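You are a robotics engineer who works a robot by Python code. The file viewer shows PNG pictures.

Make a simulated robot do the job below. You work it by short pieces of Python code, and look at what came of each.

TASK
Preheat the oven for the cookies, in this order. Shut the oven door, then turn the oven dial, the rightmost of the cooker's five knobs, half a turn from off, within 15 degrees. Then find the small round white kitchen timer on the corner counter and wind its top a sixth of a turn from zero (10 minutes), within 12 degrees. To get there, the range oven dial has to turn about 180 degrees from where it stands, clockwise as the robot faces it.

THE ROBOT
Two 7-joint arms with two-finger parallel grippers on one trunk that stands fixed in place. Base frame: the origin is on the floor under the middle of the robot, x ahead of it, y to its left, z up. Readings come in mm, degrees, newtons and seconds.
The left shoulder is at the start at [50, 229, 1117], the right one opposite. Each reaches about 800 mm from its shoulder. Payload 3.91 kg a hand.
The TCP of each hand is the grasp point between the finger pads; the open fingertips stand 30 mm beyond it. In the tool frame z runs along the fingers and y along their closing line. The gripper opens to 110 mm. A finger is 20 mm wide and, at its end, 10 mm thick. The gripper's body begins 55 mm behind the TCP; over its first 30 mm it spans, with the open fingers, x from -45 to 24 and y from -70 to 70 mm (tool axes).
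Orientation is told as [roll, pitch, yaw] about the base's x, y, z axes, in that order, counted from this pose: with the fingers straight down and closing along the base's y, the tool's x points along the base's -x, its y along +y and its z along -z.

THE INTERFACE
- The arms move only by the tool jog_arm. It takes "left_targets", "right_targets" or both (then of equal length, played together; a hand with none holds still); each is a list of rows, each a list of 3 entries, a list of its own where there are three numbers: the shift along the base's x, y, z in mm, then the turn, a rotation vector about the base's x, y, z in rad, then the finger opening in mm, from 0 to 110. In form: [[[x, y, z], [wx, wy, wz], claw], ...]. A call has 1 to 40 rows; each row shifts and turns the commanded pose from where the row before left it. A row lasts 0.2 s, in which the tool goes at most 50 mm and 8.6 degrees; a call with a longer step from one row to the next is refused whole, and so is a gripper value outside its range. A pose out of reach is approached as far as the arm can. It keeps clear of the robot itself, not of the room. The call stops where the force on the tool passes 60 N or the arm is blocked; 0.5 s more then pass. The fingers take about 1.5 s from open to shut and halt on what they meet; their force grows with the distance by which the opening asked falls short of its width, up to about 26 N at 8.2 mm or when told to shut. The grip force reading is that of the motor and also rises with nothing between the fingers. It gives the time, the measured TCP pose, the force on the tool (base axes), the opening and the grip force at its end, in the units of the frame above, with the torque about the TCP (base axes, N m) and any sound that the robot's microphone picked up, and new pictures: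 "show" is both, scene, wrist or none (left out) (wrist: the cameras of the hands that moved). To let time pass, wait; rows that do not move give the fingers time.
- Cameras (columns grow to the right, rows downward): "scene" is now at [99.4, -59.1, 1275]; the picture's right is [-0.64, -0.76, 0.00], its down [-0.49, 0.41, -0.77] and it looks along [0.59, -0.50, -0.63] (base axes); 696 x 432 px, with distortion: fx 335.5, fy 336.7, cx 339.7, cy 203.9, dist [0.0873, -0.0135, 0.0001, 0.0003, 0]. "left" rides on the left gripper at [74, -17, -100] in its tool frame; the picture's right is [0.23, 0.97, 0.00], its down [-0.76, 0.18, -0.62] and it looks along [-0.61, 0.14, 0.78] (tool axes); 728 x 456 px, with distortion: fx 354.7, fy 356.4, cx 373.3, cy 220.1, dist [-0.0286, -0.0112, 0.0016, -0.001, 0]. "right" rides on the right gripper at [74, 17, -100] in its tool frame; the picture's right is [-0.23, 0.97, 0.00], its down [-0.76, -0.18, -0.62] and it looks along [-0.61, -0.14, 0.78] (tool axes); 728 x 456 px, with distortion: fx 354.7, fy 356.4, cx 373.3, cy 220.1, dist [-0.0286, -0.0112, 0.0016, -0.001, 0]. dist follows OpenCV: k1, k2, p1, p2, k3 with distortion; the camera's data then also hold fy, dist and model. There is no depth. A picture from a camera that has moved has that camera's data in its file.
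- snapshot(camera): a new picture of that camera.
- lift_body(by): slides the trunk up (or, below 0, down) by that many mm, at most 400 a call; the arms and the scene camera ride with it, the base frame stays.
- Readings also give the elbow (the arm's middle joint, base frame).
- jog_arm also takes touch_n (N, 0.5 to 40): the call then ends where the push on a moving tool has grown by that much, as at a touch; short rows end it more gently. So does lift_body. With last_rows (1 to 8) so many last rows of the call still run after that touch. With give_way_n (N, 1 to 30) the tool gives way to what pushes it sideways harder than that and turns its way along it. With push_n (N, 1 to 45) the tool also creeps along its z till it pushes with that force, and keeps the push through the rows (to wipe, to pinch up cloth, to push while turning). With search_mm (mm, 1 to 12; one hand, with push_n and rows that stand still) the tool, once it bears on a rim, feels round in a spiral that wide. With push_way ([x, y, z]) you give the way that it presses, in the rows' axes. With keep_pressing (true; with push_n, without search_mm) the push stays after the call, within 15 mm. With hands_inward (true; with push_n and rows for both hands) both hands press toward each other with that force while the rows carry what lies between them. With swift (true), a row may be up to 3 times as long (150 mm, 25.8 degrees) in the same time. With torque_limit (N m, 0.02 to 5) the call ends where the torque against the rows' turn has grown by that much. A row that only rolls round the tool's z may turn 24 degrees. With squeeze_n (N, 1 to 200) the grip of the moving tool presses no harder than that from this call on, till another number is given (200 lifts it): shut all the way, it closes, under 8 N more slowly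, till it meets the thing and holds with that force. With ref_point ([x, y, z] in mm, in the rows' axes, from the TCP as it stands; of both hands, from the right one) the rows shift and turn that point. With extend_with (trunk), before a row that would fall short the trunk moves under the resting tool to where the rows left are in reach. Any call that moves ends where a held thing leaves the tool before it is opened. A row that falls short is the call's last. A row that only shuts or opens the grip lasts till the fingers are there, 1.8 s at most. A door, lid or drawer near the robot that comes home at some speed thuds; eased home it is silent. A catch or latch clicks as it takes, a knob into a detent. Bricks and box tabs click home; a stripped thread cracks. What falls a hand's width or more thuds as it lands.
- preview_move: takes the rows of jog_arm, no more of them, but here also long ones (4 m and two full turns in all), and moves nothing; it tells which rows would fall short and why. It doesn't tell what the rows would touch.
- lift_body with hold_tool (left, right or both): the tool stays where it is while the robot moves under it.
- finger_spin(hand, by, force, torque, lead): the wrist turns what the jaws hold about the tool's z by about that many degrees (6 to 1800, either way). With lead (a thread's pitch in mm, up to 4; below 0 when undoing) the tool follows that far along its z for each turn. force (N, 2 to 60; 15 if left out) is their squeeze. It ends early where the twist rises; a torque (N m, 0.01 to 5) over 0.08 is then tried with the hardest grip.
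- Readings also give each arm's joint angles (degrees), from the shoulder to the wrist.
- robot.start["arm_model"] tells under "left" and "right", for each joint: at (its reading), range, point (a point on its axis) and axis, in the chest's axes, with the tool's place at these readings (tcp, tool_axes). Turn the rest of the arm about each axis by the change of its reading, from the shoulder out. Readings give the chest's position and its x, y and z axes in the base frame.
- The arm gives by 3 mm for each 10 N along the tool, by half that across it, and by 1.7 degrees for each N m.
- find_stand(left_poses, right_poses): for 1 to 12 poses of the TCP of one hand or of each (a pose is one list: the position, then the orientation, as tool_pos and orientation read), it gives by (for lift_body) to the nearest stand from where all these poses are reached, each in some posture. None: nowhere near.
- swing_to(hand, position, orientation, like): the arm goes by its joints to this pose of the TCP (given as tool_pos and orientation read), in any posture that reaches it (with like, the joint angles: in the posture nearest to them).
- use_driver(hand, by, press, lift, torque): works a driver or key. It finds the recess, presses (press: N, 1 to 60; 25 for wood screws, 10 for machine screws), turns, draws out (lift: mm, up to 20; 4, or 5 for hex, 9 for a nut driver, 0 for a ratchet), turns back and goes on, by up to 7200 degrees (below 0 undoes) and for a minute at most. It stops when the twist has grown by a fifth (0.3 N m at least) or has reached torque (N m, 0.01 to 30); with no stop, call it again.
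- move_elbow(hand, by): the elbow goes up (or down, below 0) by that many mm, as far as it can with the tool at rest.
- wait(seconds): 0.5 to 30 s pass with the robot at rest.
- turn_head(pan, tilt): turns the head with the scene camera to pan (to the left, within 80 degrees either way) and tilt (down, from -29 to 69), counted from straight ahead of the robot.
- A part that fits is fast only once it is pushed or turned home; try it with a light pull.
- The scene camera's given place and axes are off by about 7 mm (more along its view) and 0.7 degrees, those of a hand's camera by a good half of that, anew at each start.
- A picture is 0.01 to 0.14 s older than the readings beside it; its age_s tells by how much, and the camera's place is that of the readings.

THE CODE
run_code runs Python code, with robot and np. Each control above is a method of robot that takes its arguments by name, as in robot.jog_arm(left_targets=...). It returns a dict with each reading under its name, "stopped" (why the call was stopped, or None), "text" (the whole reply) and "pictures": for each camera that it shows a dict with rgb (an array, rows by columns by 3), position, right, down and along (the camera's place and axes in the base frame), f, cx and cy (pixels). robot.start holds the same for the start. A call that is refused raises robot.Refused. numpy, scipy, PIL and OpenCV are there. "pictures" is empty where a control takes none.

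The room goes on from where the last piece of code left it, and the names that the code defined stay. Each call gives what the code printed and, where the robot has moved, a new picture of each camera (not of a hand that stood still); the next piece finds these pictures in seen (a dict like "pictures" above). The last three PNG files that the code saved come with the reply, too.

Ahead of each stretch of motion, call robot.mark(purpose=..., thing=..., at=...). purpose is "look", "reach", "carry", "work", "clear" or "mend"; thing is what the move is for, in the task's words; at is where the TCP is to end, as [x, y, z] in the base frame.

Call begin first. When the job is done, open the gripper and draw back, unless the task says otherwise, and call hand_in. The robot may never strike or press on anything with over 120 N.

Request:
begin()

```text
The code runs in /workdir/runs/start0.
clock: 0.0
left_tool_pos: [349.2, -40.7, 1150.4]
left_orientation: [-0.1, -0.1, 0.2]
left_contact_force: [0.6, -0.6, 0.6]
left_ft_torque: [0.01, 0.03, -0.01]
left_gripper_width: 110.1
left_grip_force: 0.1
left_joint angles: [116.2, 7.0, -77.6, 89.4, -63.3, 104.4, -91.1]
left_elbow: [328.6, 249.6, 1260.2]
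right_tool_pos: [367.1, -409.1, 1106.5]
right_orientation: [0.1, 0.0, 0.1]
right_contact_force: [-0.6, 0.1, 0.2]
right_ft_torque: [0.01, -0.02, -0.01]
right_gripper_width: 109.8
right_grip_force: 0.1
right_joint angles: [-4.7, 118.3, 17.4, 104.3, -59.8, 93.6, -159.1]
right_elbow: [81.0, -497.9, 1265.4]
trunk travel left (down, up): [-337.0, 166.0]
chest position: [0.7, 0.1, 1116.7]
chest axes: [[1.0, 0.0, 0.0], [0.0, 1.0, 0.0], [0.0, 0.0, 1.0]]
head pan, tilt: [-40.1, 39.4]
at 0 s; pictures: scene, right, left
```

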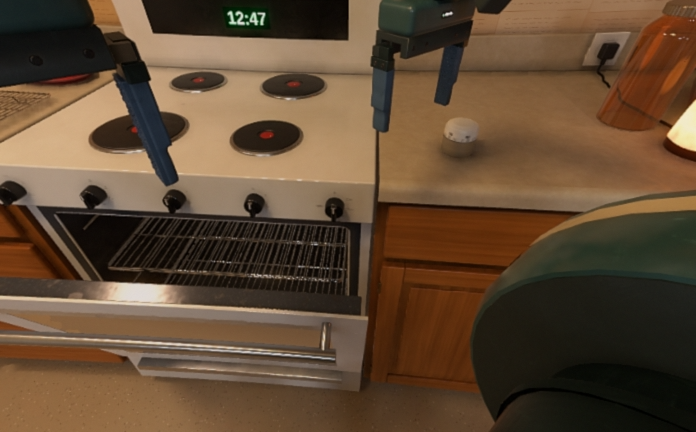

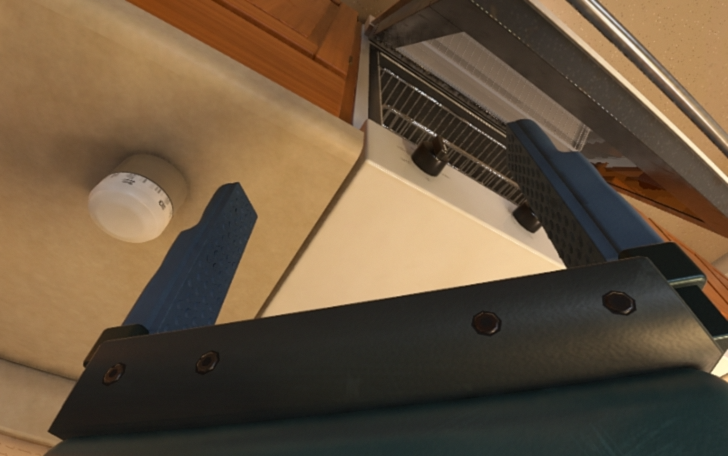

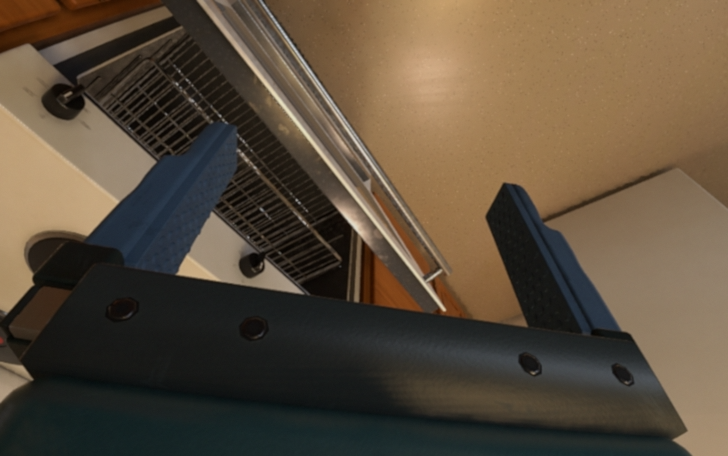

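```python
import numpy as np, cv2
from PIL import Image
s=robot.start
print(s.keys())
for k,v in s.items():
    if k not in('pictures','text'): print(k,v)
for k,p in s['pictures'].items():
    print(k,{a:b for a,b in p.items() if a!='rgb'})
    Image.fromarray(p['rgb']).resize((p['rgb'].shape[1]*2,p['rgb'].shape[0]*2),Image.LANCZOS).save(f'{k}0.png')
```

```text
dict_keys(['stopped', 'text', 'clock', 'left_tool_pos', 'left_orientation', 'left_contact_force', 'left_ft_torque', 'left_gripper_width', 'left_grip_force', 'left_joint angles', 'left_elbow', 'right_tool_pos', 'right_orientation', 'right_contact_force', 'right_ft_torque', 'right_gripper_width', 'right_grip_force', 'right_joint angles', 'right_elbow', 'trunk travel left (down, up)', 'chest position', 'chest axes', 'head pan, tilt', 'pictures', 'arm_model'])
stopped None
clock 0.0
left_tool_pos [349.2, -40.7, 1150.4]
left_orientation [-0.1, -0.1, 0.2]
left_contact_force [0.6, -0.6, 0.6]
left_ft_torque [0.01, 0.03, -0.01]
left_gripper_width 110.1
left_grip_force 0.1
left_joint angles [116.2, 7.0, -77.6, 89.4, -63.3, 104.4, -91.1]
left_elbow [328.6, 249.6, 1260.2]
right_tool_pos [367.1, -409.1, 1106.5]
right_orientation [0.1, 0.0, 0.1]
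right_contact_force [-0.6, 0.1, 0.2]
right_ft_torque [0.01, -0.02, -0.01]
right_gripper_width 109.8
right_grip_force 0.1
right_joint angles [-4.7, 118.3, 17.4, 104.3, -59.8, 93.6, -159.1]
right_elbow [81.0, -497.9, 1265.4]
trunk travel left (down, up) [-337.0, 166.0]
chest position [0.7, 0.1, 1116.7]
chest axes [[1.0, 0.0, 0.0], [0.0, 1.0, 0.0], [0.0, 0.0, 1.0]]
head pan, tilt [-40.1, 39.4]
arm_model {'left': {'at': [116.23, 7.02, -77.61, 89.44, -63.25, 104.39, -91.14], 'range': [[-66.0, 170.0], [-23.0, 147.0], [-147.0, 147.0], [2.0, 144.0], [-164.0, 164.0], [-115.0, 115.0], [-172.0, 172.0]], 'point': [[50.0, 164.6, 0.0], [50.0, 229.0, 0.0], [132.8, 240.4, 40.8], [326.2, 247.5, 140.9], [346.1, 157.2, 173.6], [350.3, -40.3, 224.4], [350.4, -40.3, 169.4]], 'axis': [[0.0, -1.0, 0.0], [-0.442, 0.0, 0.897], [-0.8903, -0.1223, -0.4386], [0.4552, -0.2129, -0.8646], [-0.021, 0.9682, -0.2495], [0.9998, 0.0218, 0.0005], [-0.0005, 0.001, 1.0]], 'slides': [False, False, False, False, False, False, False], 'tcp': [350.4, -40.5, 34.4], 'tool_axes': [[-1.0, -0.0018, -0.0005], [-0.0018, 1.0, -0.001], [0.0005, -0.001, -1.0]]}, 'right': {'at': [-4.7, 118.25, 17.43, 104.32, -59.75, 93.55, -159.14], 'range': [[-66.0, 170.0], [-23.0, 147.0], [-147.0, 147.0], [2.0, 144.0], [-164.0, 164.0], [-115.0, 115.0], [-172.0, 172.0]], 'point': [[50.0, -164.6, 0.0], [50.0, -229.0, 0.0], [53.6, -310.9, 43.9], [81.5, -499.2, 149.9], [176.6, -481.5, 166.0], [366.8, -409.0, 178.7], [366.9, -409.0, 123.7]], 'axis': [[0.0, -1.0, 0.0], [-0.9966, 0.0, 0.082], [0.0388, -0.8809, 0.4718], [-0.2297, 0.4516, 0.8621], [0.9327, 0.3552, 0.0624], [-0.3559, 0.9345, -0.0001], [0.0005, 0.0001, -1.0]], 'slides': [False, False, False, False, False, False, False], 'tcp': [366.9, -409.0, -11.3], 'tool_axes': [[-1.0, 0.0002, -0.0005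], [0.0002, 1.0, 0.0001], [0.0005, 0.0001, -1.0]]}}
scene {'position': array([  99.4,  -59.1, 1275. ]), 'right': array([-0.6442, -0.7648,  0.    ]), 'down': array([-0.4851,  0.4086, -0.7732]), 'along': array([ 0.5913, -0.4981, -0.6342]), 'f': 335.5, 'cx': 339.7, 'cy': 203.9, 'fy': 336.7, 'dist': array([ 0.0873, -0.0135,  0.0001,  0.0003,  0.    ]), 'model': 'radial', 'age_s': 0.096}
right {'position': array([ 293.9, -392.2, 1207. ]), 'right': array([2.268e-01, 9.739e-01, 4.000e-04]), 'down': array([ 0.7605, -0.1773,  0.6246]), 'along': array([ 0.6084, -0.1415, -0.7809]), 'f': 354.7, 'cx': 373.3, 'cy': 220.1, 'fy': 356.4, 'dist': array([-0.0286, -0.0112,  0.0016, -0.001 ,  0.    ]), 'model': 'radial', 'age_s': 0.106}
left {'position': array([ 276.1,  -57.7, 1251.3]), 'right': array([-0.2306,  0.973 , -0.0014]), 'down': array([0.7607, 0.1811, 0.6234]), 'along': array([ 0.6068,  0.1426, -0.7819]), 'f': 354.7, 'cx': 373.3, 'cy': 220.1, 'fy': 356.4, 'dist': array([-0.0286, -0.0112,  0.0016, -0.001 ,  0.    ]), 'model': 'radial', 'age_s': 0.115}
at 0 s; pictures: scene0.png, right0.png, left0.png
```

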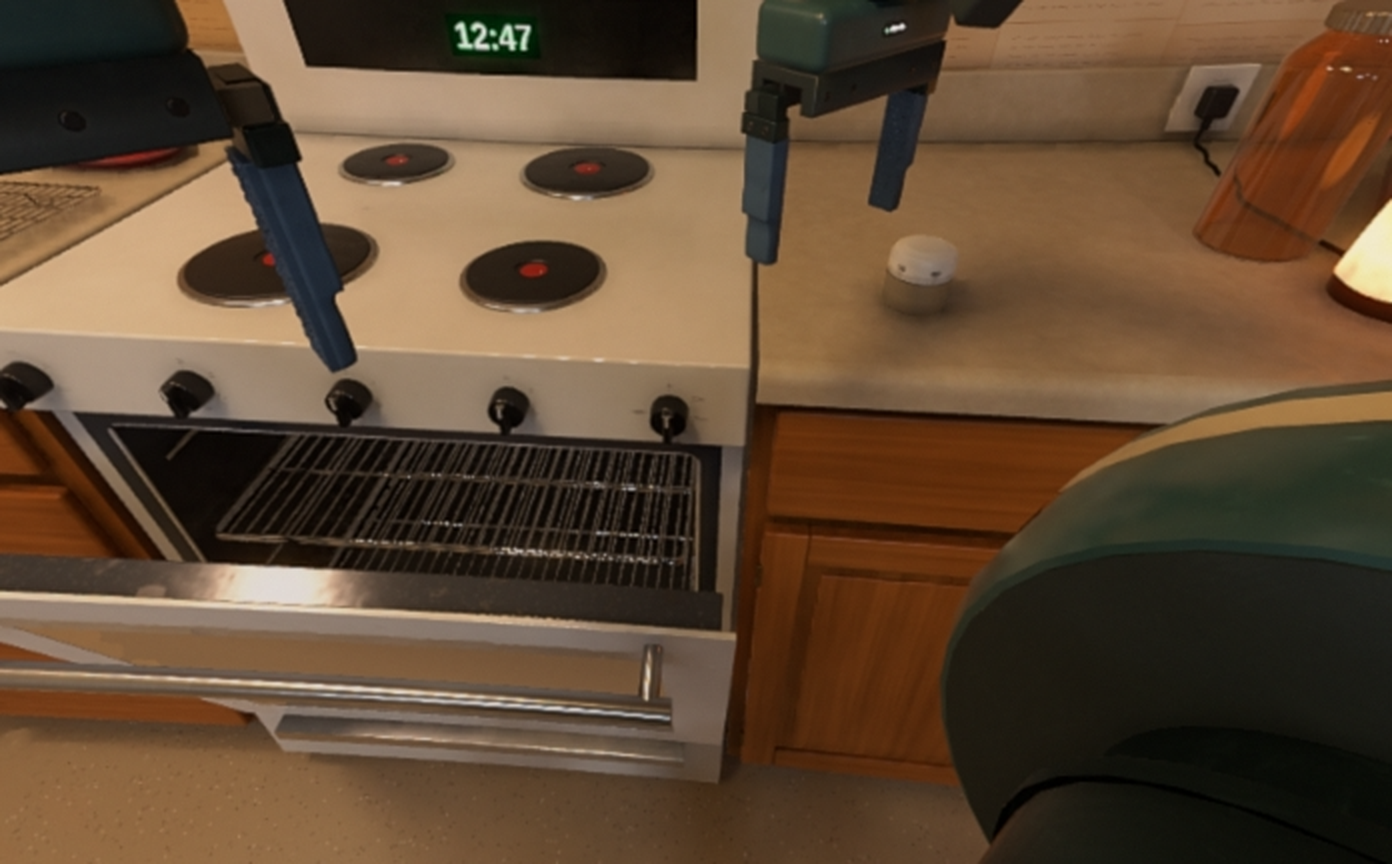

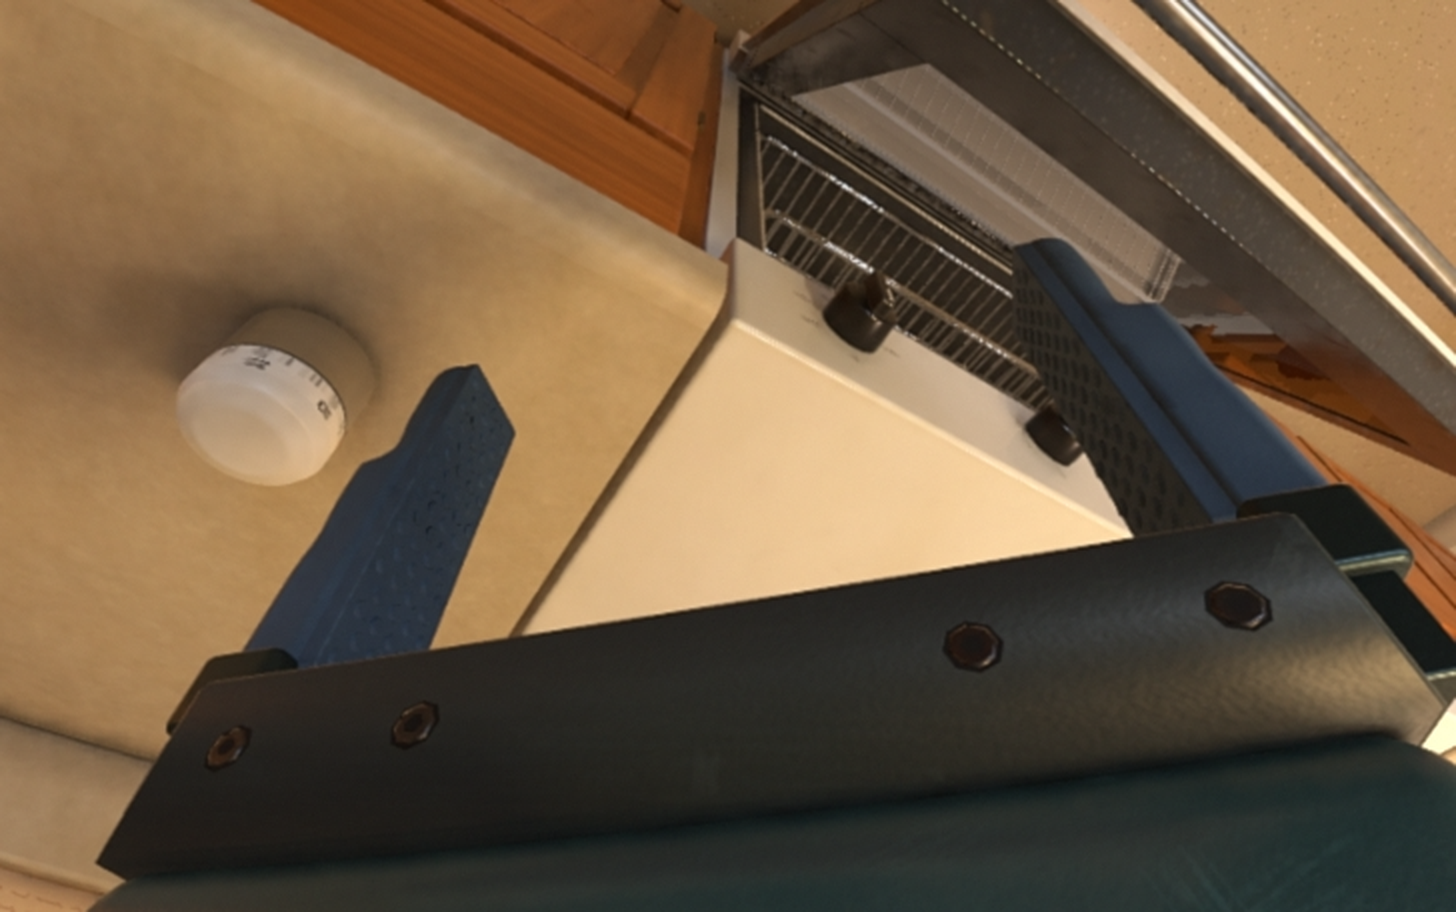

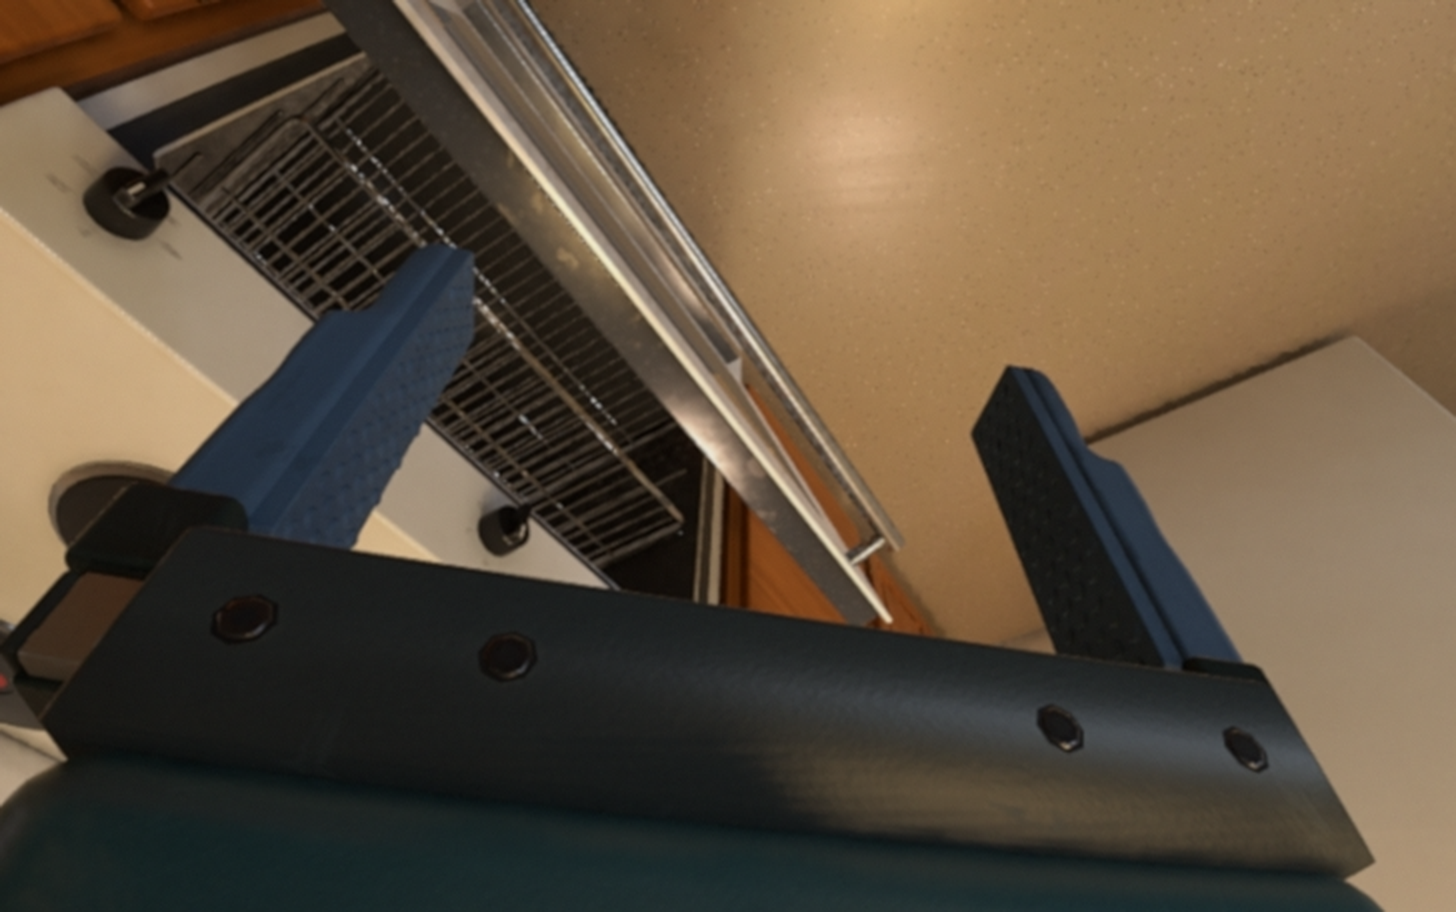

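```python
from scipy.spatial.transform import Rotation as Rot
def Kd(p):
    return np.array([[p['f'],0,p['cx']],[0,p['fy'],p['cy']],[0,0,1.]]),np.array(p['dist'],float)
def Rc(p): return np.array([p['right'],p['down'],p['along']],float).T
def ray(p,u,v):
    K,d=Kd(p)
    x=cv2.undistortPoints(np.array([[[u,v]]],float),K,d)[0,0]
    r=Rc(p)@np.array([x[0],x[1],1.]); return np.array(p['position'],float),r/np.linalg.norm(r)
def proj(p,X):
    K,d=Kd(p); X=np.atleast_2d(np.array(X,float))
    Xc=(X-p['position'])@Rc(p)
    return cv2.projectPoints(Xc,np.zeros(3),np.zeros(3),K,d)[0][:,0]
def tri(obs):
    A=np.zeros((3,3));b=np.zeros(3);rs=[]
    for p,u,v in obs:
        o,r=ray(p,u,v);M=np.eye(3)-np.outer(r,r);A+=M;b+=M@o;rs.append((o,M))
    X=np.linalg.solve(A,b)
    return X.round(1),[round(float(np.linalg.norm(M@(X-o))),1) for o,M in rs]
def onplane(p,u,v,p0,n):
    o,r=ray(p,u,v);n=np.array(n,float);return o+r*((np.array(p0)-o)@n)/(r@n)
def crop(p,x0,y0,x1,y1,k,name,gain=1.0,gamma=1.0):
    im=p['rgb'][y0:y1,x0:x1].astype(float)/255
    im=(np.clip(im*gain,0,1)**gamma*255).astype(np.uint8)
    im=cv2.resize(im,None,fx=k,fy=k,interpolation=cv2.INTER_CUBIC)
    st=10 if (x1-x0)<=160 else 20 if (x1-x0)<=360 else 50
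    for x in range((x0//st+1)*st,x1,st):
        X=int((x-x0+.5)*k);cv2.line(im,(X,0),(X,8),(0,255,0),1);cv2.putText(im,str(x),(X-12,20),0,.38,(0,255,0),1)
    for y in range((y0//st+1)*st,y1,st):
        Y=int((y-y0+.5)*k);cv2.line(im,(0,Y),(8,Y),(0,255,0),1);cv2.putText(im,str(y),(10,Y+4),0,.38,(0,255,0),1)
    Image.fromarray(im).save(name);return im
S0,R0,L0=[s['pictures'][k] for k in('scene','right','left')]
h=lambda p,u,v:(p,u/2-.25,v/2-.25)
print('dial',tri([h(S0,668,412),h(R0,860,318),h(L0,127,203)]))
print('knob4',tri([h(S0,508,405),h(R0,1055,437)]))
print('knob2',tri([h(S0,187,390),h(L0,503,530)]))
print('knob1',tri([h(S0,25,383),h(L0,503,530)]))
print('timer',tri([h(S0,923,250),h(R0,255,435)]))
print('top corner',tri([h(S0,750,367),h(R0,735,320)]))
print('panel corner',tri([h(S0,744,445),h(R0,738,240),h(L0,58,87)]))
crop(S0,300,170,400,240,10,'a.png',1.5);crop(R0,380,110,480,200,10,'b.png',1.2);crop(L0,10,50,120,150,9,'c.png',1.3)
```

```text
dial (array([ 494.5, -375.2,  856.5]), [1.5, 1.6, 0.2])
knob4 (array([ 610. , -263.9,  852.2]), [1.6, 1.6])
knob2 (array([ 397.1,  -68.2, 1121.1]), [24.0, 24.0])
knob1 (array([ 305.8,  -47.7, 1195.2]), [29.3, 29.3])
timer (array([ 427.6, -650.5,  962.9]), [4.0, 4.0])
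top corner (array([ 450.6, -436.6,  907.6]), [3.7, 3.7])
panel corner (array([ 451.6, -437.1,  809.3]), [4.8, 4.6, 0.7])
at 0 s; pictures: a.png, b.png, c.png
```

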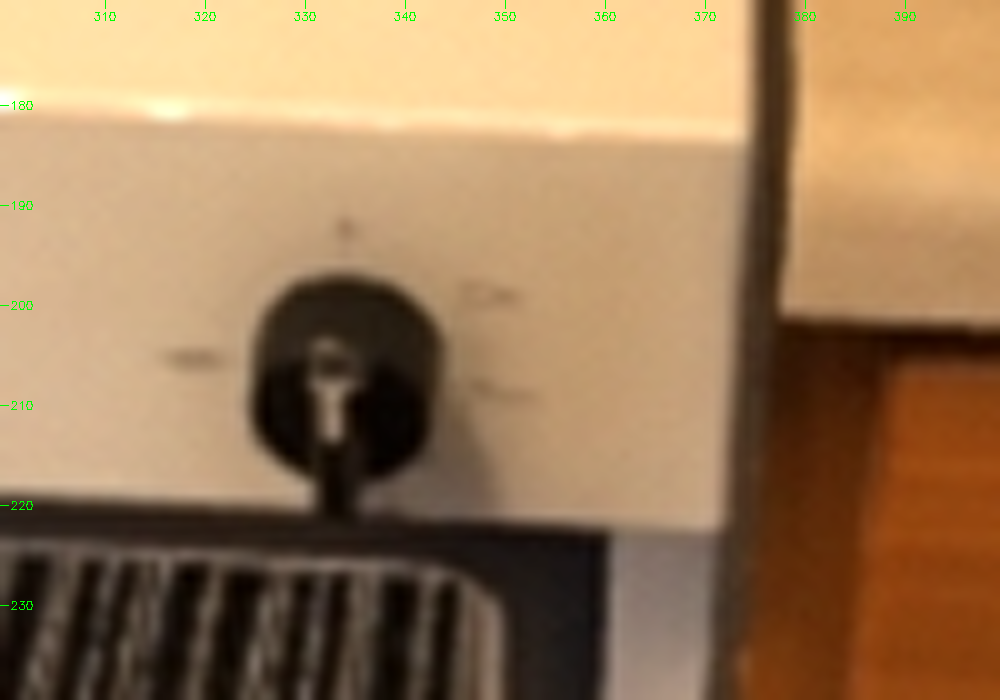

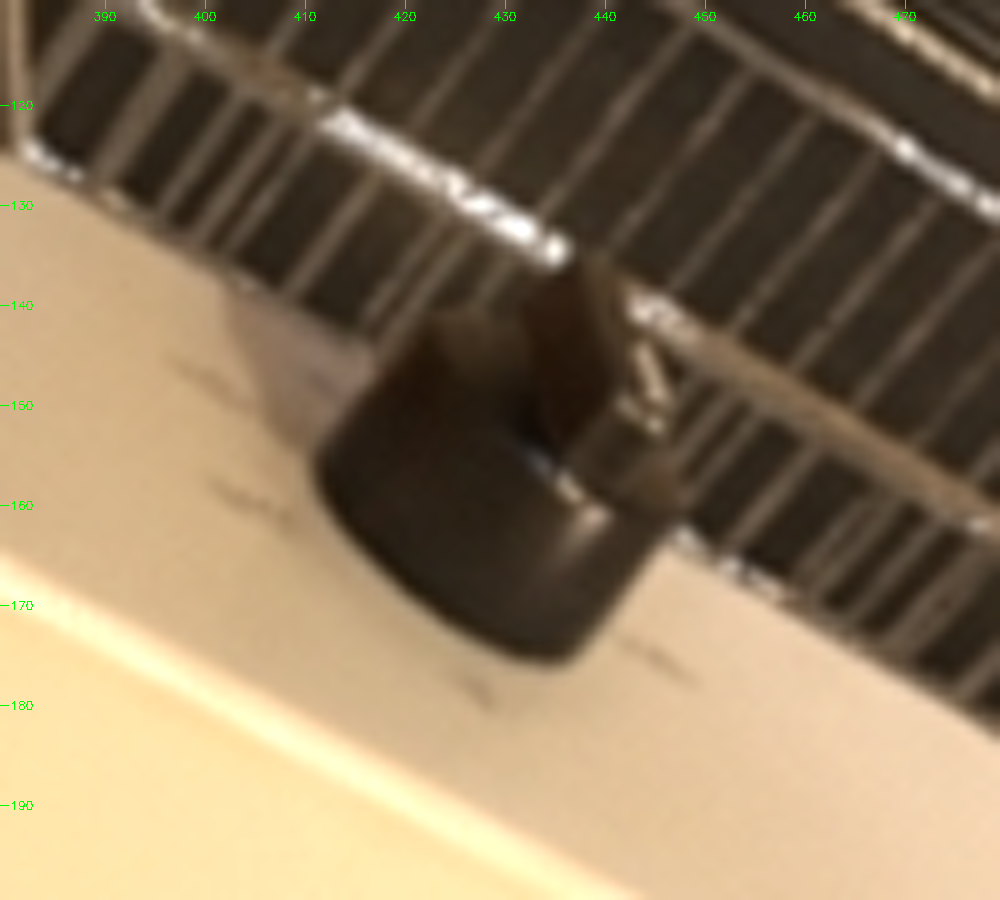

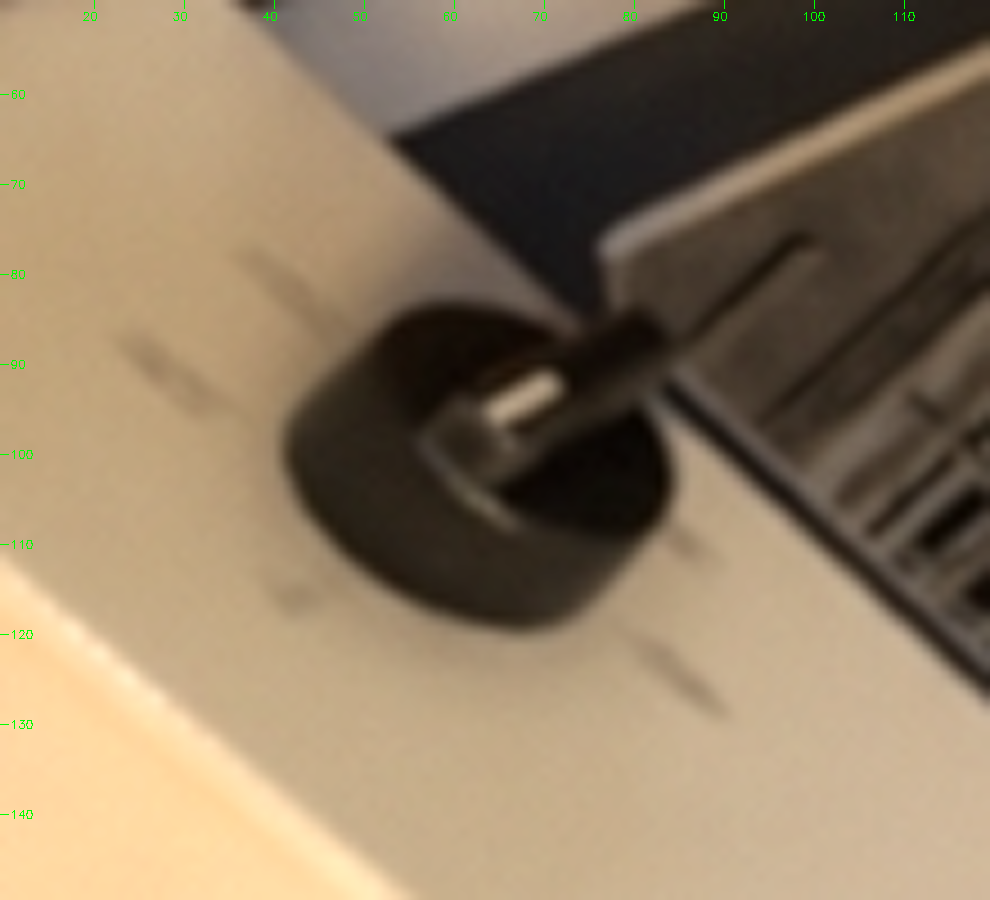

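```python
def linedir(p,a,b):
    _,r1=ray(*h(p,*a));_,r2=ray(*h(p,*b));nn=np.cross(r1,r2);d=np.cross(nn,[0,0,1]);d/=np.linalg.norm(d)
    if d[0]<0:d=-d
    return np.degrees(np.arctan2(d[1],d[0]))
print(linedir(S0,(0,332),(750,367)),linedir(R0,(735,320),(1125,535)),linedir(L0,(0,212),(228,400)),linedir(S0,(0,597),(735,635)),linedir(L0,(400,0),(888,622)))
crop(S0,250,270,410,410,7,'a.png',1.5);crop(R0,340,0,728,260,3,'b.png',1.3);crop(L0,150,0,500,330,3,'c.png',1.3)
```

```text
45.709434118596654 45.1455709997039 44.75758809547953 45.39566498065466 44.915166305911725
at 0 s; pictures: a.png, b.png, c.png
```

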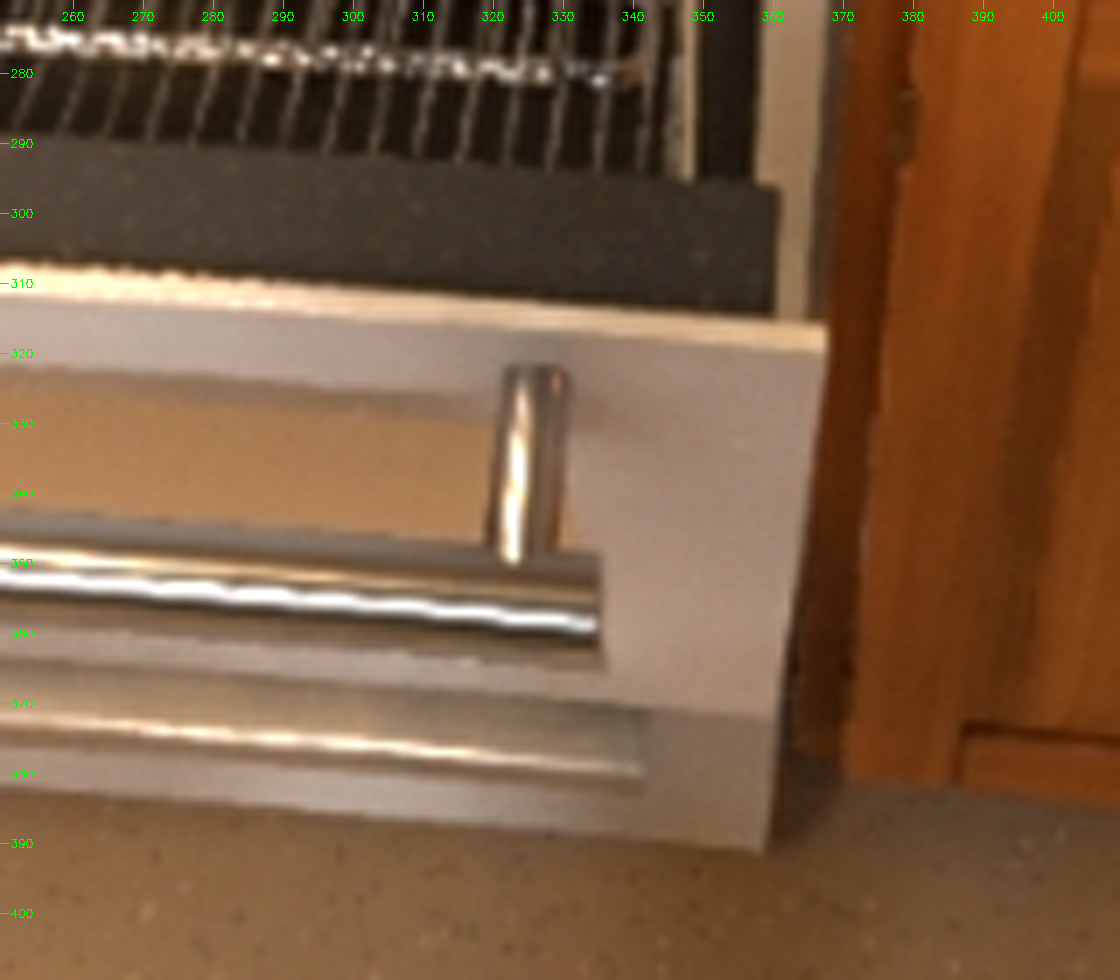

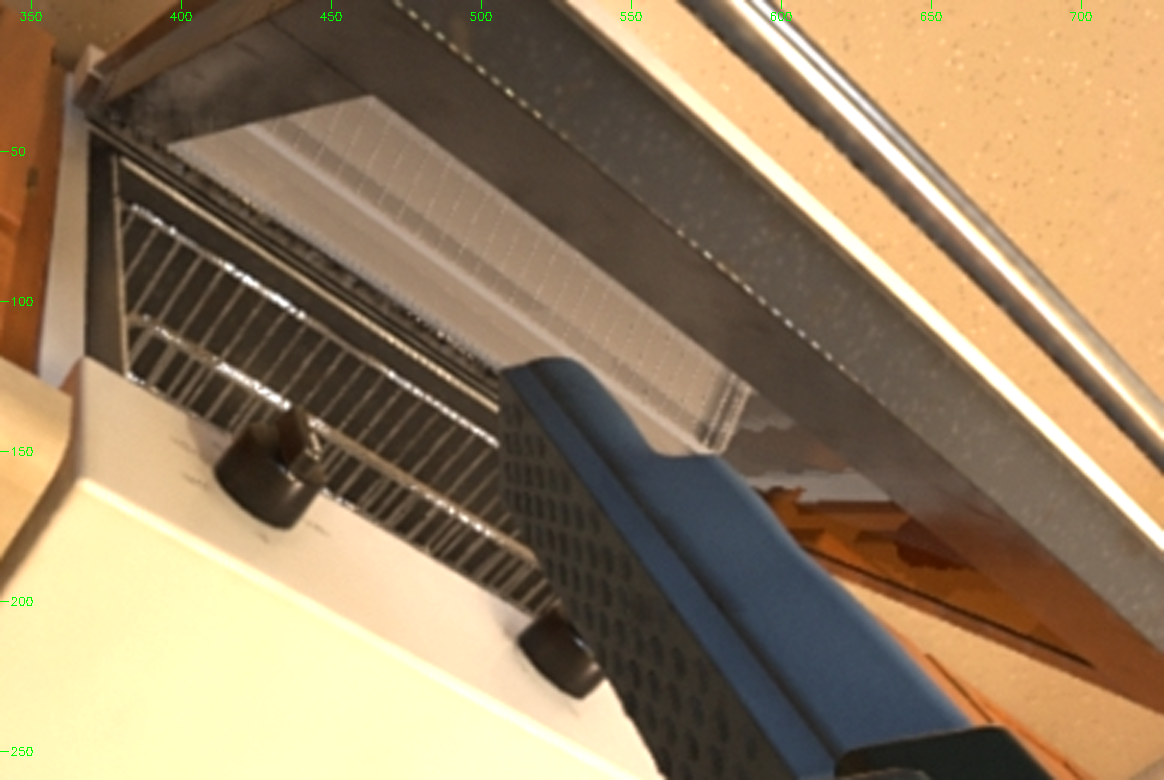

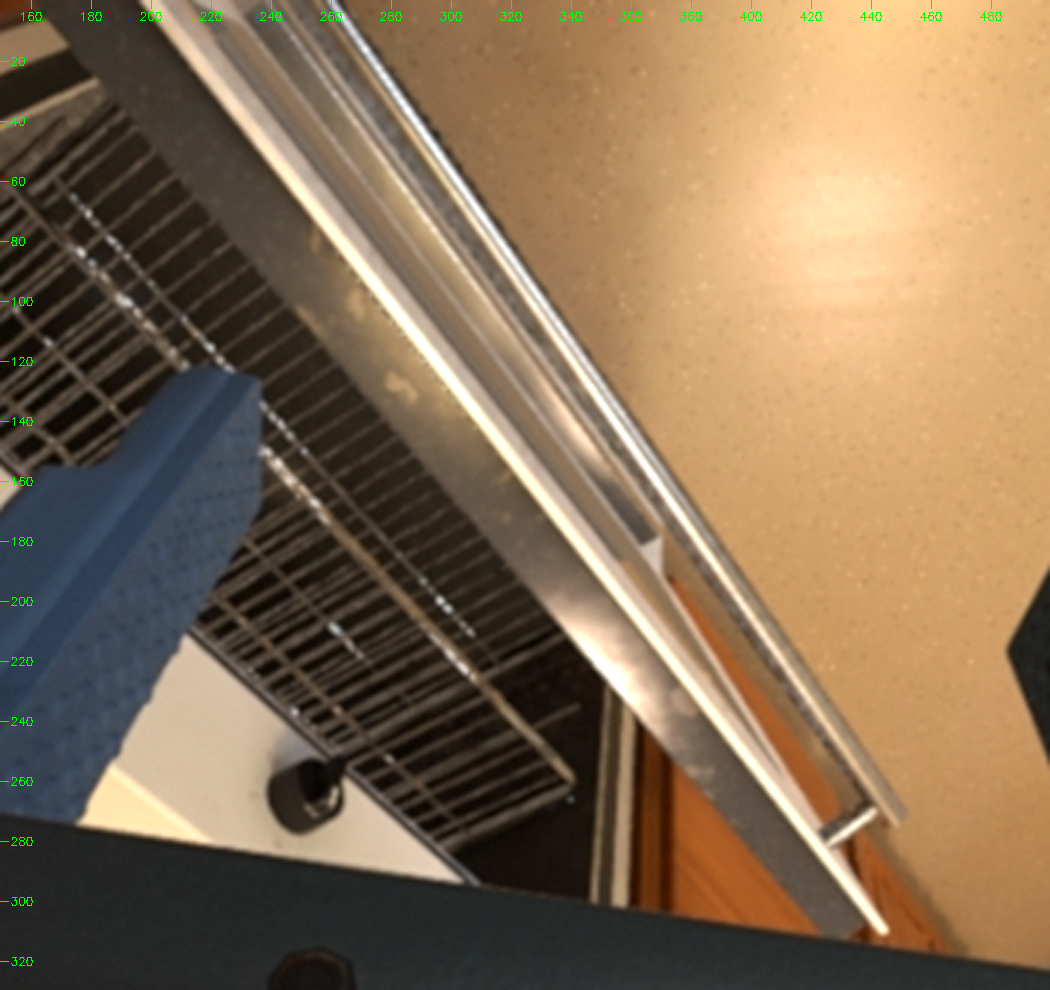

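```python
U=np.array([1,1,0])/2**.5; N=np.array([1,-1,0])/2**.5; Z=np.array([0,0,1.])
C=np.array([N,U,Z])  # rows: n (into cooker), u (left), z
toC=lambda X:(C@np.array(X,float)).round(1)
frC=lambda n,u,z:n*N+u*U+z*Z
def line2(obs):
    A=[];b=[]
    for p,u,v in obs:
        o,r=ray(p,u,v);o=C@o;r=C@r;m=np.array([-r[2],r[0]]);m/=np.linalg.norm(m);A.append(m);b.append(m@o[[0,2]])
    A=np.array(A);b=np.array(b);x=np.linalg.lstsq(A,b,rcond=None)[0];return x.round(1),(A@x-b).round(1)
print('cams',[toC(p['position']) for p in(S0,R0,L0)])
print('handle',line2([(S0,300,354.5),(S0,260,351.5),(R0,650,64),(R0,720,137),(L0,332,100),(L0,400,204)]))
print('door top outer',line2([(S0,300,315),(R0,600,62),(L0,284,100),(L0,363,200)]))
print('door top inner',line2([(S0,300,292.5),(R0,580,88),(L0,246,100),(L0,334,200)]))
print('top edge',line2([h(S0,600,360),h(R0,935,430),h(L0,114,305)]))
print('panel bottom',line2([(S0,350,221.7),(R0,400,136),(L0,60,72)]))
print('door bottom',line2([(S0,360,371.5),(R0,373,22),(L0,371,191)]))
print('drawer bottom',line2([(S0,359,391),(R0,370,15),(L0,370,178)]))
for nm,X in dict(dial=[494.5,-375.2,856.5],k4=[610,-263.9,852.2],corner=[450.6,-436.6,907.6],timer=[427.6,-650.5,962.9],L=s['left_tool_pos'],R=s['right_tool_pos'],Ls=[50,229,1117],Rs=[50,-229,1117]).items(): print(nm,toC(X))
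for nm,o in dict(db=(S0,361,371.5),drb=(S0,359,391),dbR=(R0,373,22),dbL=(L0,371,191)).items(): print(nm,toC(onplane(*o,frC(627,0,0),N)))
```

```text
cams [array([ 112.1,   28.5, 1275. ]), array([ 485.1,  -69.5, 1207. ]), array([ 236. ,  154.4, 1251.3])]
handle (array([392.8, 713.3]), array([ 2.2,  2.2,  0.4,  1.2,  0.3, -6. ]))
door top outer (array([435.3, 758.9]), array([ 0.7,  0.2, -1.3,  0.4]))
door top inner (array([470.7, 774.1]), array([ 1.7,  0.5, -3.4,  1.2]))
top edge (array([631.6, 902.9]), array([ 1. ,  0.3, -1.3]))
panel bottom (array([630.2, 804. ]), array([ 1.5,  0.4, -1.9]))
door bottom (array([631.9, 150.9]), array([ 0.6,  0.2, -0.8]))
drawer bottom (array([643.8,   2.7]), array([  8.6,   2.9, -11.5]))
dial [615.   84.4 856.5]
k4 [617.9 244.7 852.2]
corner [627.3   9.9 907.6]
timer [ 762.3 -157.6  962.9]
L [ 275.7  218.1 1150.4]
R [ 548.9  -29.7 1106.5]
Ls [-126.6  197.3 1117. ]
Rs [ 197.3 -126.6 1117. ]
db [627.    3.8 160.8]
drb [627.    5.6  20.8]
dbR [627.   18.5 184.6]
dbL [627.  769.1 166.9]
at 0 s; pictures: none, as the robot has not moved
```

```python
print('rack front',line2([(S0,300,277.5),(R0,425,128),(L0,262,209)]))
print('cavity top',line2([(S0,320,224.5),(L0,77,77)]))
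R00=np.diag([-1.,1,-1])
def o2R(o): return Rot.from_euler('xyz',o,degrees=True).as_matrix()@R00
def R2o(R): return Rot.from_matrix(R@R00.T).as_euler('xyz',degrees=True)
def Rzx(z,x):
    z=np.array(z,float);z/=np.linalg.norm(z);x=np.array(x,float);x=x-z*(x@z);x/=np.linalg.norm(x);return np.array([x,np.cross(z,x),z]).T
last=s
def cur(): return np.array(last['right_tool_pos'],float),o2R(last['right_orientation'])
def bez(P,t):
    P=[np.array(p,float) for p in P]
    while len(P)>1: P=[a*(1-t)+b*t for a,b in zip(P,P[1:])]
    return P[0]
def torows(poses):
    return [[(b[0]-a[0]).tolist(),Rot.from_matrix(b[1]@a[1].T).as_rotvec().tolist(),float(b[2])] for a,b in zip(poses,poses[1:])]
def path(P,Ra,Rb,ga,gb,vmax=45,wmax=8.0,nmin=2):
    w=Rot.from_matrix(Rb@Ra.T).as_rotvec()
    for n in range(nmin,200):
        t=np.linspace(0,1,n+1);t=0.5*t+0.5*(3*t*t-2*t**3)
        ps=[(bez(P,a),Rot.from_rotvec(w*a).as_matrix()@Ra,ga+(gb-ga)*a) for a in t]
        rows=torows(ps)
        if max(np.linalg.norm(r[0]) for r in rows)<=vmax and max(np.degrees(np.linalg.norm(r[1])) for r in rows)<=wmax: return rows
def show(r):
    print('stopped',r['stopped']);print('C',toC(r['right_tool_pos']),'F(C)',toC(r['right_contact_force']))
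    print('\n'.join(l for l in r['text'].split('\n') if not l.startswith(('left_','chest ax','trunk','head'))))
a=np.radians(35)
Rdoor=Rzx(np.sin(a)*N-np.cos(a)*Z,-N)
hinge=np.array([640,165.]);H0=np.array([393,713.])
def handle(th):
    d=H0-hinge;c,s_=np.cos(np.radians(th)),np.sin(np.radians(th));return hinge+np.array([c*d[0]+s_*d[1],-s_*d[0]+c*d[1]])
def tcp_door(th,gap=0):
    hh=handle(th);return frC(hh[0],160,hh[1])+(21+gap)*Rdoor[:,0]-5*Rdoor[:,2]
p0,Ra=cur()
pre=tcp_door(0,25)
print(toC(pre),toC(tcp_door(0)),toC(tcp_door(18)),handle(18))
rows1=path([p0,frC(400,60,1060),frC(300,160,860),pre],Ra,Rdoor,110,40)
arc=torows([(pre,Rdoor,40)]+[(tcp_door(t),Rdoor,40) for t in np.linspace(0,18,8)])
print(len(rows1))
Rd0=Rzx(N,-Z)
rows3=path([tcp_door(18),frC(490,140,780),frC(480,84,856),frC(530,84,856)],Rdoor,Rd0,40,40)
print(len(rows1+arc+rows3))
print(robot.preview_move(right_targets=rows1+arc+rows3+[[(50*N).tolist(),[0,0,0],40]]+[[[0,0,0],(N*np.pi/3).tolist(),40]]*3)['text'])
```

```text
rack front (array([666.5, 607.2]), array([ 28.5,   2.6, -30.9]))
cavity top (array([642.5, 777.6]), array([0., 0.]))
[352.5 160.  690.7] [372.9 160.  705.1] [554.4 160.  754.6] [574.43035339 762.50616854]
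16
33
right hand would fall short: row 10, 11, 12, 13, 14, 15, 16, 17, 18, 19, 20, 21, 22, 23, 24, 25, 26, 27, 28, 29, 30, 31, 32, 33, 34, 35, 36, 37 (row 10: joint 1, 2 at its end (1 is at the shoulder); short by 22.0 mm and 2.0 degrees; another posture of the arm reaches the last pose; with extend_with the robot looks for a place from which the rows are in reach)
at 0 s; pictures: scene
```

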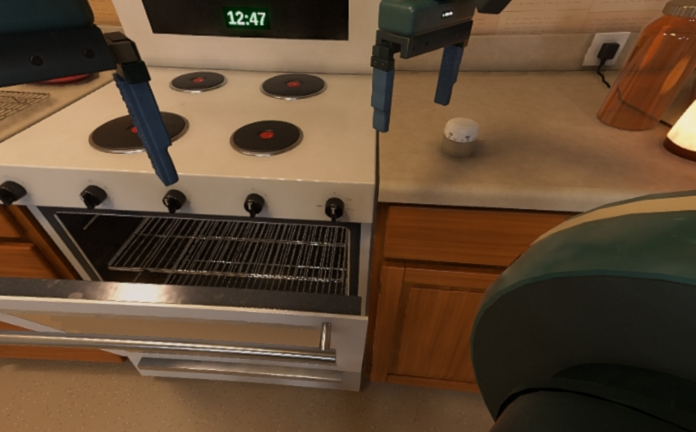

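```python
print('rack S+R',line2([(S0,300,277.5),(R0,425,128)]),'S+L',line2([(S0,300,277.5),(L0,305,224)]),line2([(S0,300,277.5),(L0,305,224),(R0,425,92)]))
from scipy.optimize import least_squares
AM=s['arm_model']
def fk(hand,q,chest=np.array([0.7,0.1,1116.7])):
    m=AM[hand];R=np.eye(3);t=np.zeros(3);pts=[]
    for i in range(7):
        p=np.array(m['point'][i]);ax=np.array(m['axis'][i]);ax=ax/np.linalg.norm(ax)
        pts.append(R@p+t+chest)
        Ri=Rot.from_rotvec(ax*np.radians(q[i]-m['at'][i])).as_matrix()
        t=R@(p-Ri@p)+t;R=R@Ri
    return R@np.array(m['tcp'])+t+chest,R@np.array(m['tool_axes']).T,np.array(pts)
def ik(hand,p,R,q0,chest=np.array([0.7,0.1,1116.7]),w=0.02,qref=None):
    rg=np.array(AM[hand]['range']);qref=np.array(q0 if qref is None else qref,float)
    def f(q):
        a,b,_=fk(hand,q,chest);return np.r_[a-p,300*Rot.from_matrix(b@R.T).as_rotvec(),w*(q-qref)]
    r=least_squares(f,np.clip(q0,rg[:,0]+3.1,rg[:,1]-3.1),bounds=(rg[:,0]+3,rg[:,1]-3),max_nfev=60)
    return r.x,np.linalg.norm(r.fun[:6])
q0=np.array(s['right_joint angles'])
print(fk('right',q0)[0],fk('right',q0)[2][3])
rng=np.random.default_rng(0)
rg=np.array(AM['right']['range'])
for nm,p,R in [('pre',pre,Rdoor),('shut',tcp_door(18),Rdoor),('dial',frC(585,84,856),Rd0),('timer',np.array([428,-650,975]),Rzx(-Z,N))]:
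    print(nm)
    for i in range(10):
        q,e=ik('right',p,R,q0 if i==0 else rng.uniform(rg[:,0],rg[:,1])*0.7)
        if e<1: print('  ',q.round(0),fk('right',q)[2][3].round(0))
```

```text
rack S+R (array([684.5, 537.7]), array([0., 0.])) S+L (array([735.9, 471.4]), array([0., 0.])) (array([603.8, 656.5]), array([  9.2, -11.3,   2.3]))
[ 367.51954262 -409.25224002 1105.46662705] [  82.22170331 -498.97201777 1266.82590305]
pre
   [  8.  16. -52. 107. 161. 103. -88.] [ 106. -299.  819.]
   [-16. -20. -17. 107. -52. -76.  57.] [  -9. -117.  833.]
   [-16. -20. -17. 107. -52. -76.  57.] [  -9. -117.  833.]
   [-16. -20. -17. 107. -52. -76.  57.] [  -9. -117.  833.]
   [  47.   26.  -97.  107. -161.  103.  -48.] [ 258. -349.  920.]
   [  61.   23. -114.  107. -149.   97.  -35.] [ 304. -333.  970.]
shut
   [  15.  -20.   14.   98.  140.   76. -152.] [ 146. -127.  839.]
   [ 24.  28. -36.  98.   2. -94.  76.] [ 179. -365.  869.]
   [ 44.  42. -67.  98.  22. -89.  98.] [ 227. -422.  948.]
   [  14.    7.  -11.   98.  161.   90. -128.] [ 147. -262.  823.]
   [ 14. -15.   9.  98. -36. -80.  33.] [ 143. -153.  830.]
dial
   [  49.   52.  -92.  109.  -29. -108.  114.] [ 208. -460.  981.]
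   [  -1.   22.  -19.  109.  114.   70. -100.] [  63. -337.  826.]
   [  -3.  -20.   14.  109.   91.   27. -112.] [  55. -127.  823.]
   [ -5.  -9.   5. 109. -83. -39.  70.] [  44. -182.  810.]
   [ 27.  49. -64. 109. -42. -99. 101.] [ 158. -449.  926.]
   [  -5.    7.   -7.  109.  106.   55. -106.] [  45. -265.  808.]
timer
   [  61.   64.  -22.   51. -128.  112.   17.] [ 185. -504. 1064.]
   [-49. 114.  29.  51. -64.  83.  20.] [ 164. -508. 1192.]
   [-43. 123.   4.  51. -42.  75.  14.] [ 183. -487. 1227.]
   [  87.   24.   74.   51.  -77. -102.  151.] [ 326. -373. 1109.]
   [  76.   29.   55.   51.  -52. -112.  157.] [ 309. -393. 1064.]
   [  76.   29.   55.   51.  -52. -112.  157.] [ 309. -393. 1064.]
   [105.  23. 102.  51.  68.  85. -27.] [ 319. -370. 1183.]
at 0 s; pictures: none, as the robot has not moved
```

```python
X,e=tri([h(S0,218,533),h(L0,683,525)]);print('rack L',toC(X),e)
X,e=tri([h(S0,690,562),h(L0,300,118)]);print('rack R',toC(X),e)
def simswing(qa,qb,chest=np.array([0.7,0.1,1116.7])):
    A=fk('right',qa,chest)[0];B=fk('right',qb,chest)[0];d=(B-A)/np.linalg.norm(B-A)
    for t in np.linspace(0,1,11):
        p,R,pts=fk('right',qa+(qb-qa)*t,chest)
        print('  %.1f'%t,'tcp',toC(p).round(0),'z',(C@R[:,2]).round(2),'x',(C@R[:,0]).round(1),'wr',toC(pts[5]).round(0),'el',pts[3].round(0),'dev',round(np.linalg.norm(np.cross(p-A,d))))
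for p in [pre,frC(330,130,800)]:
    q,e=ik('right',p,Rdoor,[5,20,-45,107,-25,-100,88]);print(toC(p),q.round(0),e);simswing(q0,q)
```

```text
rack L [725.6 760.4 487. ] [0.2, 0.2]
rack R [743.   67.5 461.1] [0.3, 0.3]
[352.5 160.  690.7] [   5.   13.  -48.  107.  -23. -101.   88.] 0.0005808944975766023
  0.0 tcp [ 549.  -30. 1106.] z [ 0. -0. -1.] x [-0.7 -0.7  0. ] wr [ 549.  -29. 1296.] el [  82. -499. 1267.] dev 0
  0.1 tcp [ 566.   14. 1056.] z [-0.08  0.39 -0.92] x [-1.  -0.2 -0. ] wr [ 581.  -59. 1231.] el [  77. -523. 1213.] dev 45
  0.2 tcp [ 583.   56. 1023.] z [-0.07  0.7  -0.71] x [-0.9  0.2  0.3] wr [ 597.  -77. 1157.] el [  73. -536. 1156.] dev 87
  0.3 tcp [604.  88. 996.] z [ 0.04  0.89 -0.45] x [-0.5  0.4  0.8] wr [ 597.  -81. 1081.] el [  70. -538. 1098.] dev 126
  0.4 tcp [625. 109. 965.] z [ 0.24  0.95 -0.22] x [0.1 0.2 1. ] wr [ 580.  -71. 1007.] el [  69. -529. 1040.] dev 158
  0.5 tcp [638. 119. 921.] z [ 0.47  0.88 -0.1 ] x [ 0.6 -0.2  0.8] wr [549. -48. 940.] el [  70. -509.  984.] dev 182
  0.6 tcp [633. 124. 863.] z [ 0.68  0.73 -0.12] x [ 0.7 -0.6  0.2] wr [504. -14. 886.] el [  72. -479.  934.] dev 194
  0.7 tcp [601. 130. 798.] z [ 0.8   0.54 -0.26] x [ 0.4 -0.8 -0.4] wr [448.  28. 847.] el [  76. -440.  890.] dev 185
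  0.8 tcp [539. 140. 740.] z [ 0.82  0.35 -0.46] x [-0.1 -0.7 -0.7] wr [384.  74. 827.] el [  80. -393.  855.] dev 151
  0.9 tcp [453. 151. 700.] z [ 0.73  0.17 -0.67] x [-0.6 -0.4 -0.7] wr [315. 119. 827.] el [  85. -341.  829.] dev 87
  1.0 tcp [352. 160. 691.] z [ 0.57  0.   -0.82] x [-0.8 -0.  -0.6] wr [244. 160. 846.] el [  90. -285.  814.] dev 0
[330. 130. 800.] [  -5.    0.  -38.  128.  -41. -112.   62.] 0.011976287693341655
  0.0 tcp [ 549.  -30. 1106.] z [ 0. -0. -1.] x [-0.7 -0.7  0. ] wr [ 549.  -29. 1296.] el [  82. -499. 1267.] dev 0
  0.1 tcp [ 559.   20. 1047.] z [-0.08  0.39 -0.92] x [-0.9 -0.3 -0.1] wr [ 573.  -54. 1222.] el [  78. -525. 1207.] dev 51
  0.2 tcp [ 563.   69. 1011.] z [-0.09  0.71 -0.7 ] x [-1.   0.1  0.2] wr [ 579.  -66. 1143.] el [  73. -538. 1142.] dev 92
  0.3 tcp [567. 109. 992.] z [ 0.01  0.92 -0.4 ] x [-0.7  0.3  0.7] wr [ 566.  -66. 1068.] el [  67. -536. 1077.] dev 125
  0.4 tcp [574. 133. 977.] z [ 0.19  0.97 -0.12] x [-0.2  0.2  1. ] wr [ 537.  -52. 1000.] el [  62. -522. 1013.] dev 149
  0.5 tcp [579. 142. 956.] z [0.44 0.89 0.05] x [ 0.4 -0.2  0.9] wr [495. -28. 946.] el [  56. -493.  954.] dev 162
  0.6 tcp [574. 140. 924.] z [0.69 0.72 0.08] x [ 0.6 -0.6  0.4] wr [443.   3. 909.] el [  51. -453.  902.] dev 163
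  0.7 tcp [549. 134. 881.] z [ 0.86  0.5  -0.06] x [ 0.5 -0.9 -0.2] wr [385.  38. 892.] el [  46. -403.  860.] dev 152
  0.8 tcp [498. 129. 838.] z [ 0.91  0.29 -0.3 ] x [ 0.  -0.8 -0.6] wr [326.  74. 895.] el [  42. -346.  829.] dev 125
  0.9 tcp [423. 129. 806.] z [ 0.8   0.12 -0.58] x [-0.5 -0.4 -0.8] wr [270. 106. 917.] el [  39. -283.  811.] dev 75
  1.0 tcp [330. 130. 800.] z [ 0.57  0.   -0.82] x [-0.8  0.  -0.6] wr [221. 130. 956.] el [  37. -217.  807.] dev 0
at 0 s; pictures: none, as the robot has not moved
```

```python
pl,Rl=np.array(s['left_tool_pos']),o2R(s['left_orientation'])
def tcp_door(th,gap=0,u=160,R=Rdoor):
    hh=handle(th);return frC(hh[0],u,hh[1])+(21+gap)*R[:,0]-5*R[:,2]
for u in (320,400,480):
  for ang in (35,50):
    a=np.radians(ang);R=Rzx(np.sin(a)*N-np.cos(a)*Z,-N)
    pre=tcp_door(0,25,u,R)
    r1=path([pl,frC(300,u-50,880),pre],Rl,R,110,40)
    arc=torows([(pre,R,40)]+[(tcp_door(t,0,u,R),R,40) for t in np.linspace(0,19,8)])
    r=robot.preview_move(left_targets=r1+arc);print(u,ang,len(r1),r['text'])
print(r.keys())
```

```text
320 35 14 left hand would fall short: row 21, 22 (row 21: joint 7 at its end (1 is at the shoulder); short by 8.0 mm and 0.0 degrees; the last pose is in reach with the trunk moved by -100.0 mm; with extend_with the robot looks for a place from which the rows are in reach)
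320 50 14 left hand would fall short: row 22 (row 22: joint 7 at its end (1 is at the shoulder); short by 11.0 mm and 0.0 degrees; the last pose is in reach with the trunk moved by -50.0 mm; with extend_with the robot looks for a place from which the rows are in reach)
400 35 15 left hand would fall short: row 20, 21, 22, 23 (row 20: joint 7 at its end (1 is at the shoulder); short by 12.0 mm and 0.0 degrees; no clear posture reaches the last pose from here; with extend_with the robot looks for a place from which the rows are in reach)
400 50 15 left hand would fall short: row 22, 23 (row 22: joint 3, 5 at its end (1 is at the shoulder); short by 15.0 mm and 0.0 degrees; the last pose is in reach with the trunk moved by -100.0 mm; with extend_with the robot looks for a place from which the rows are in reach)
480 35 16 left hand would fall short: row 16, 17, 18, 19, 20, 21, 22, 23, 24 (row 16: joint 7 at its end (1 is at the shoulder); short by 6.0 mm and 1.0 degrees; no clear posture reaches the last pose from here; with extend_with the robot looks for a place from which the rows are in reach)
480 50 16 left hand would fall short: row 22, 23, 24 (row 22: joint 3, 5 at its end (1 is at the shoulder); short by 17.0 mm and 0.0 degrees; no clear posture reaches the last pose from here; with extend_with the robot looks for a place from which the rows are in reach)
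dict_keys(['stopped', 'text', 'left hand would fall short', 'pictures'])
at 0 s; pictures: scene
```

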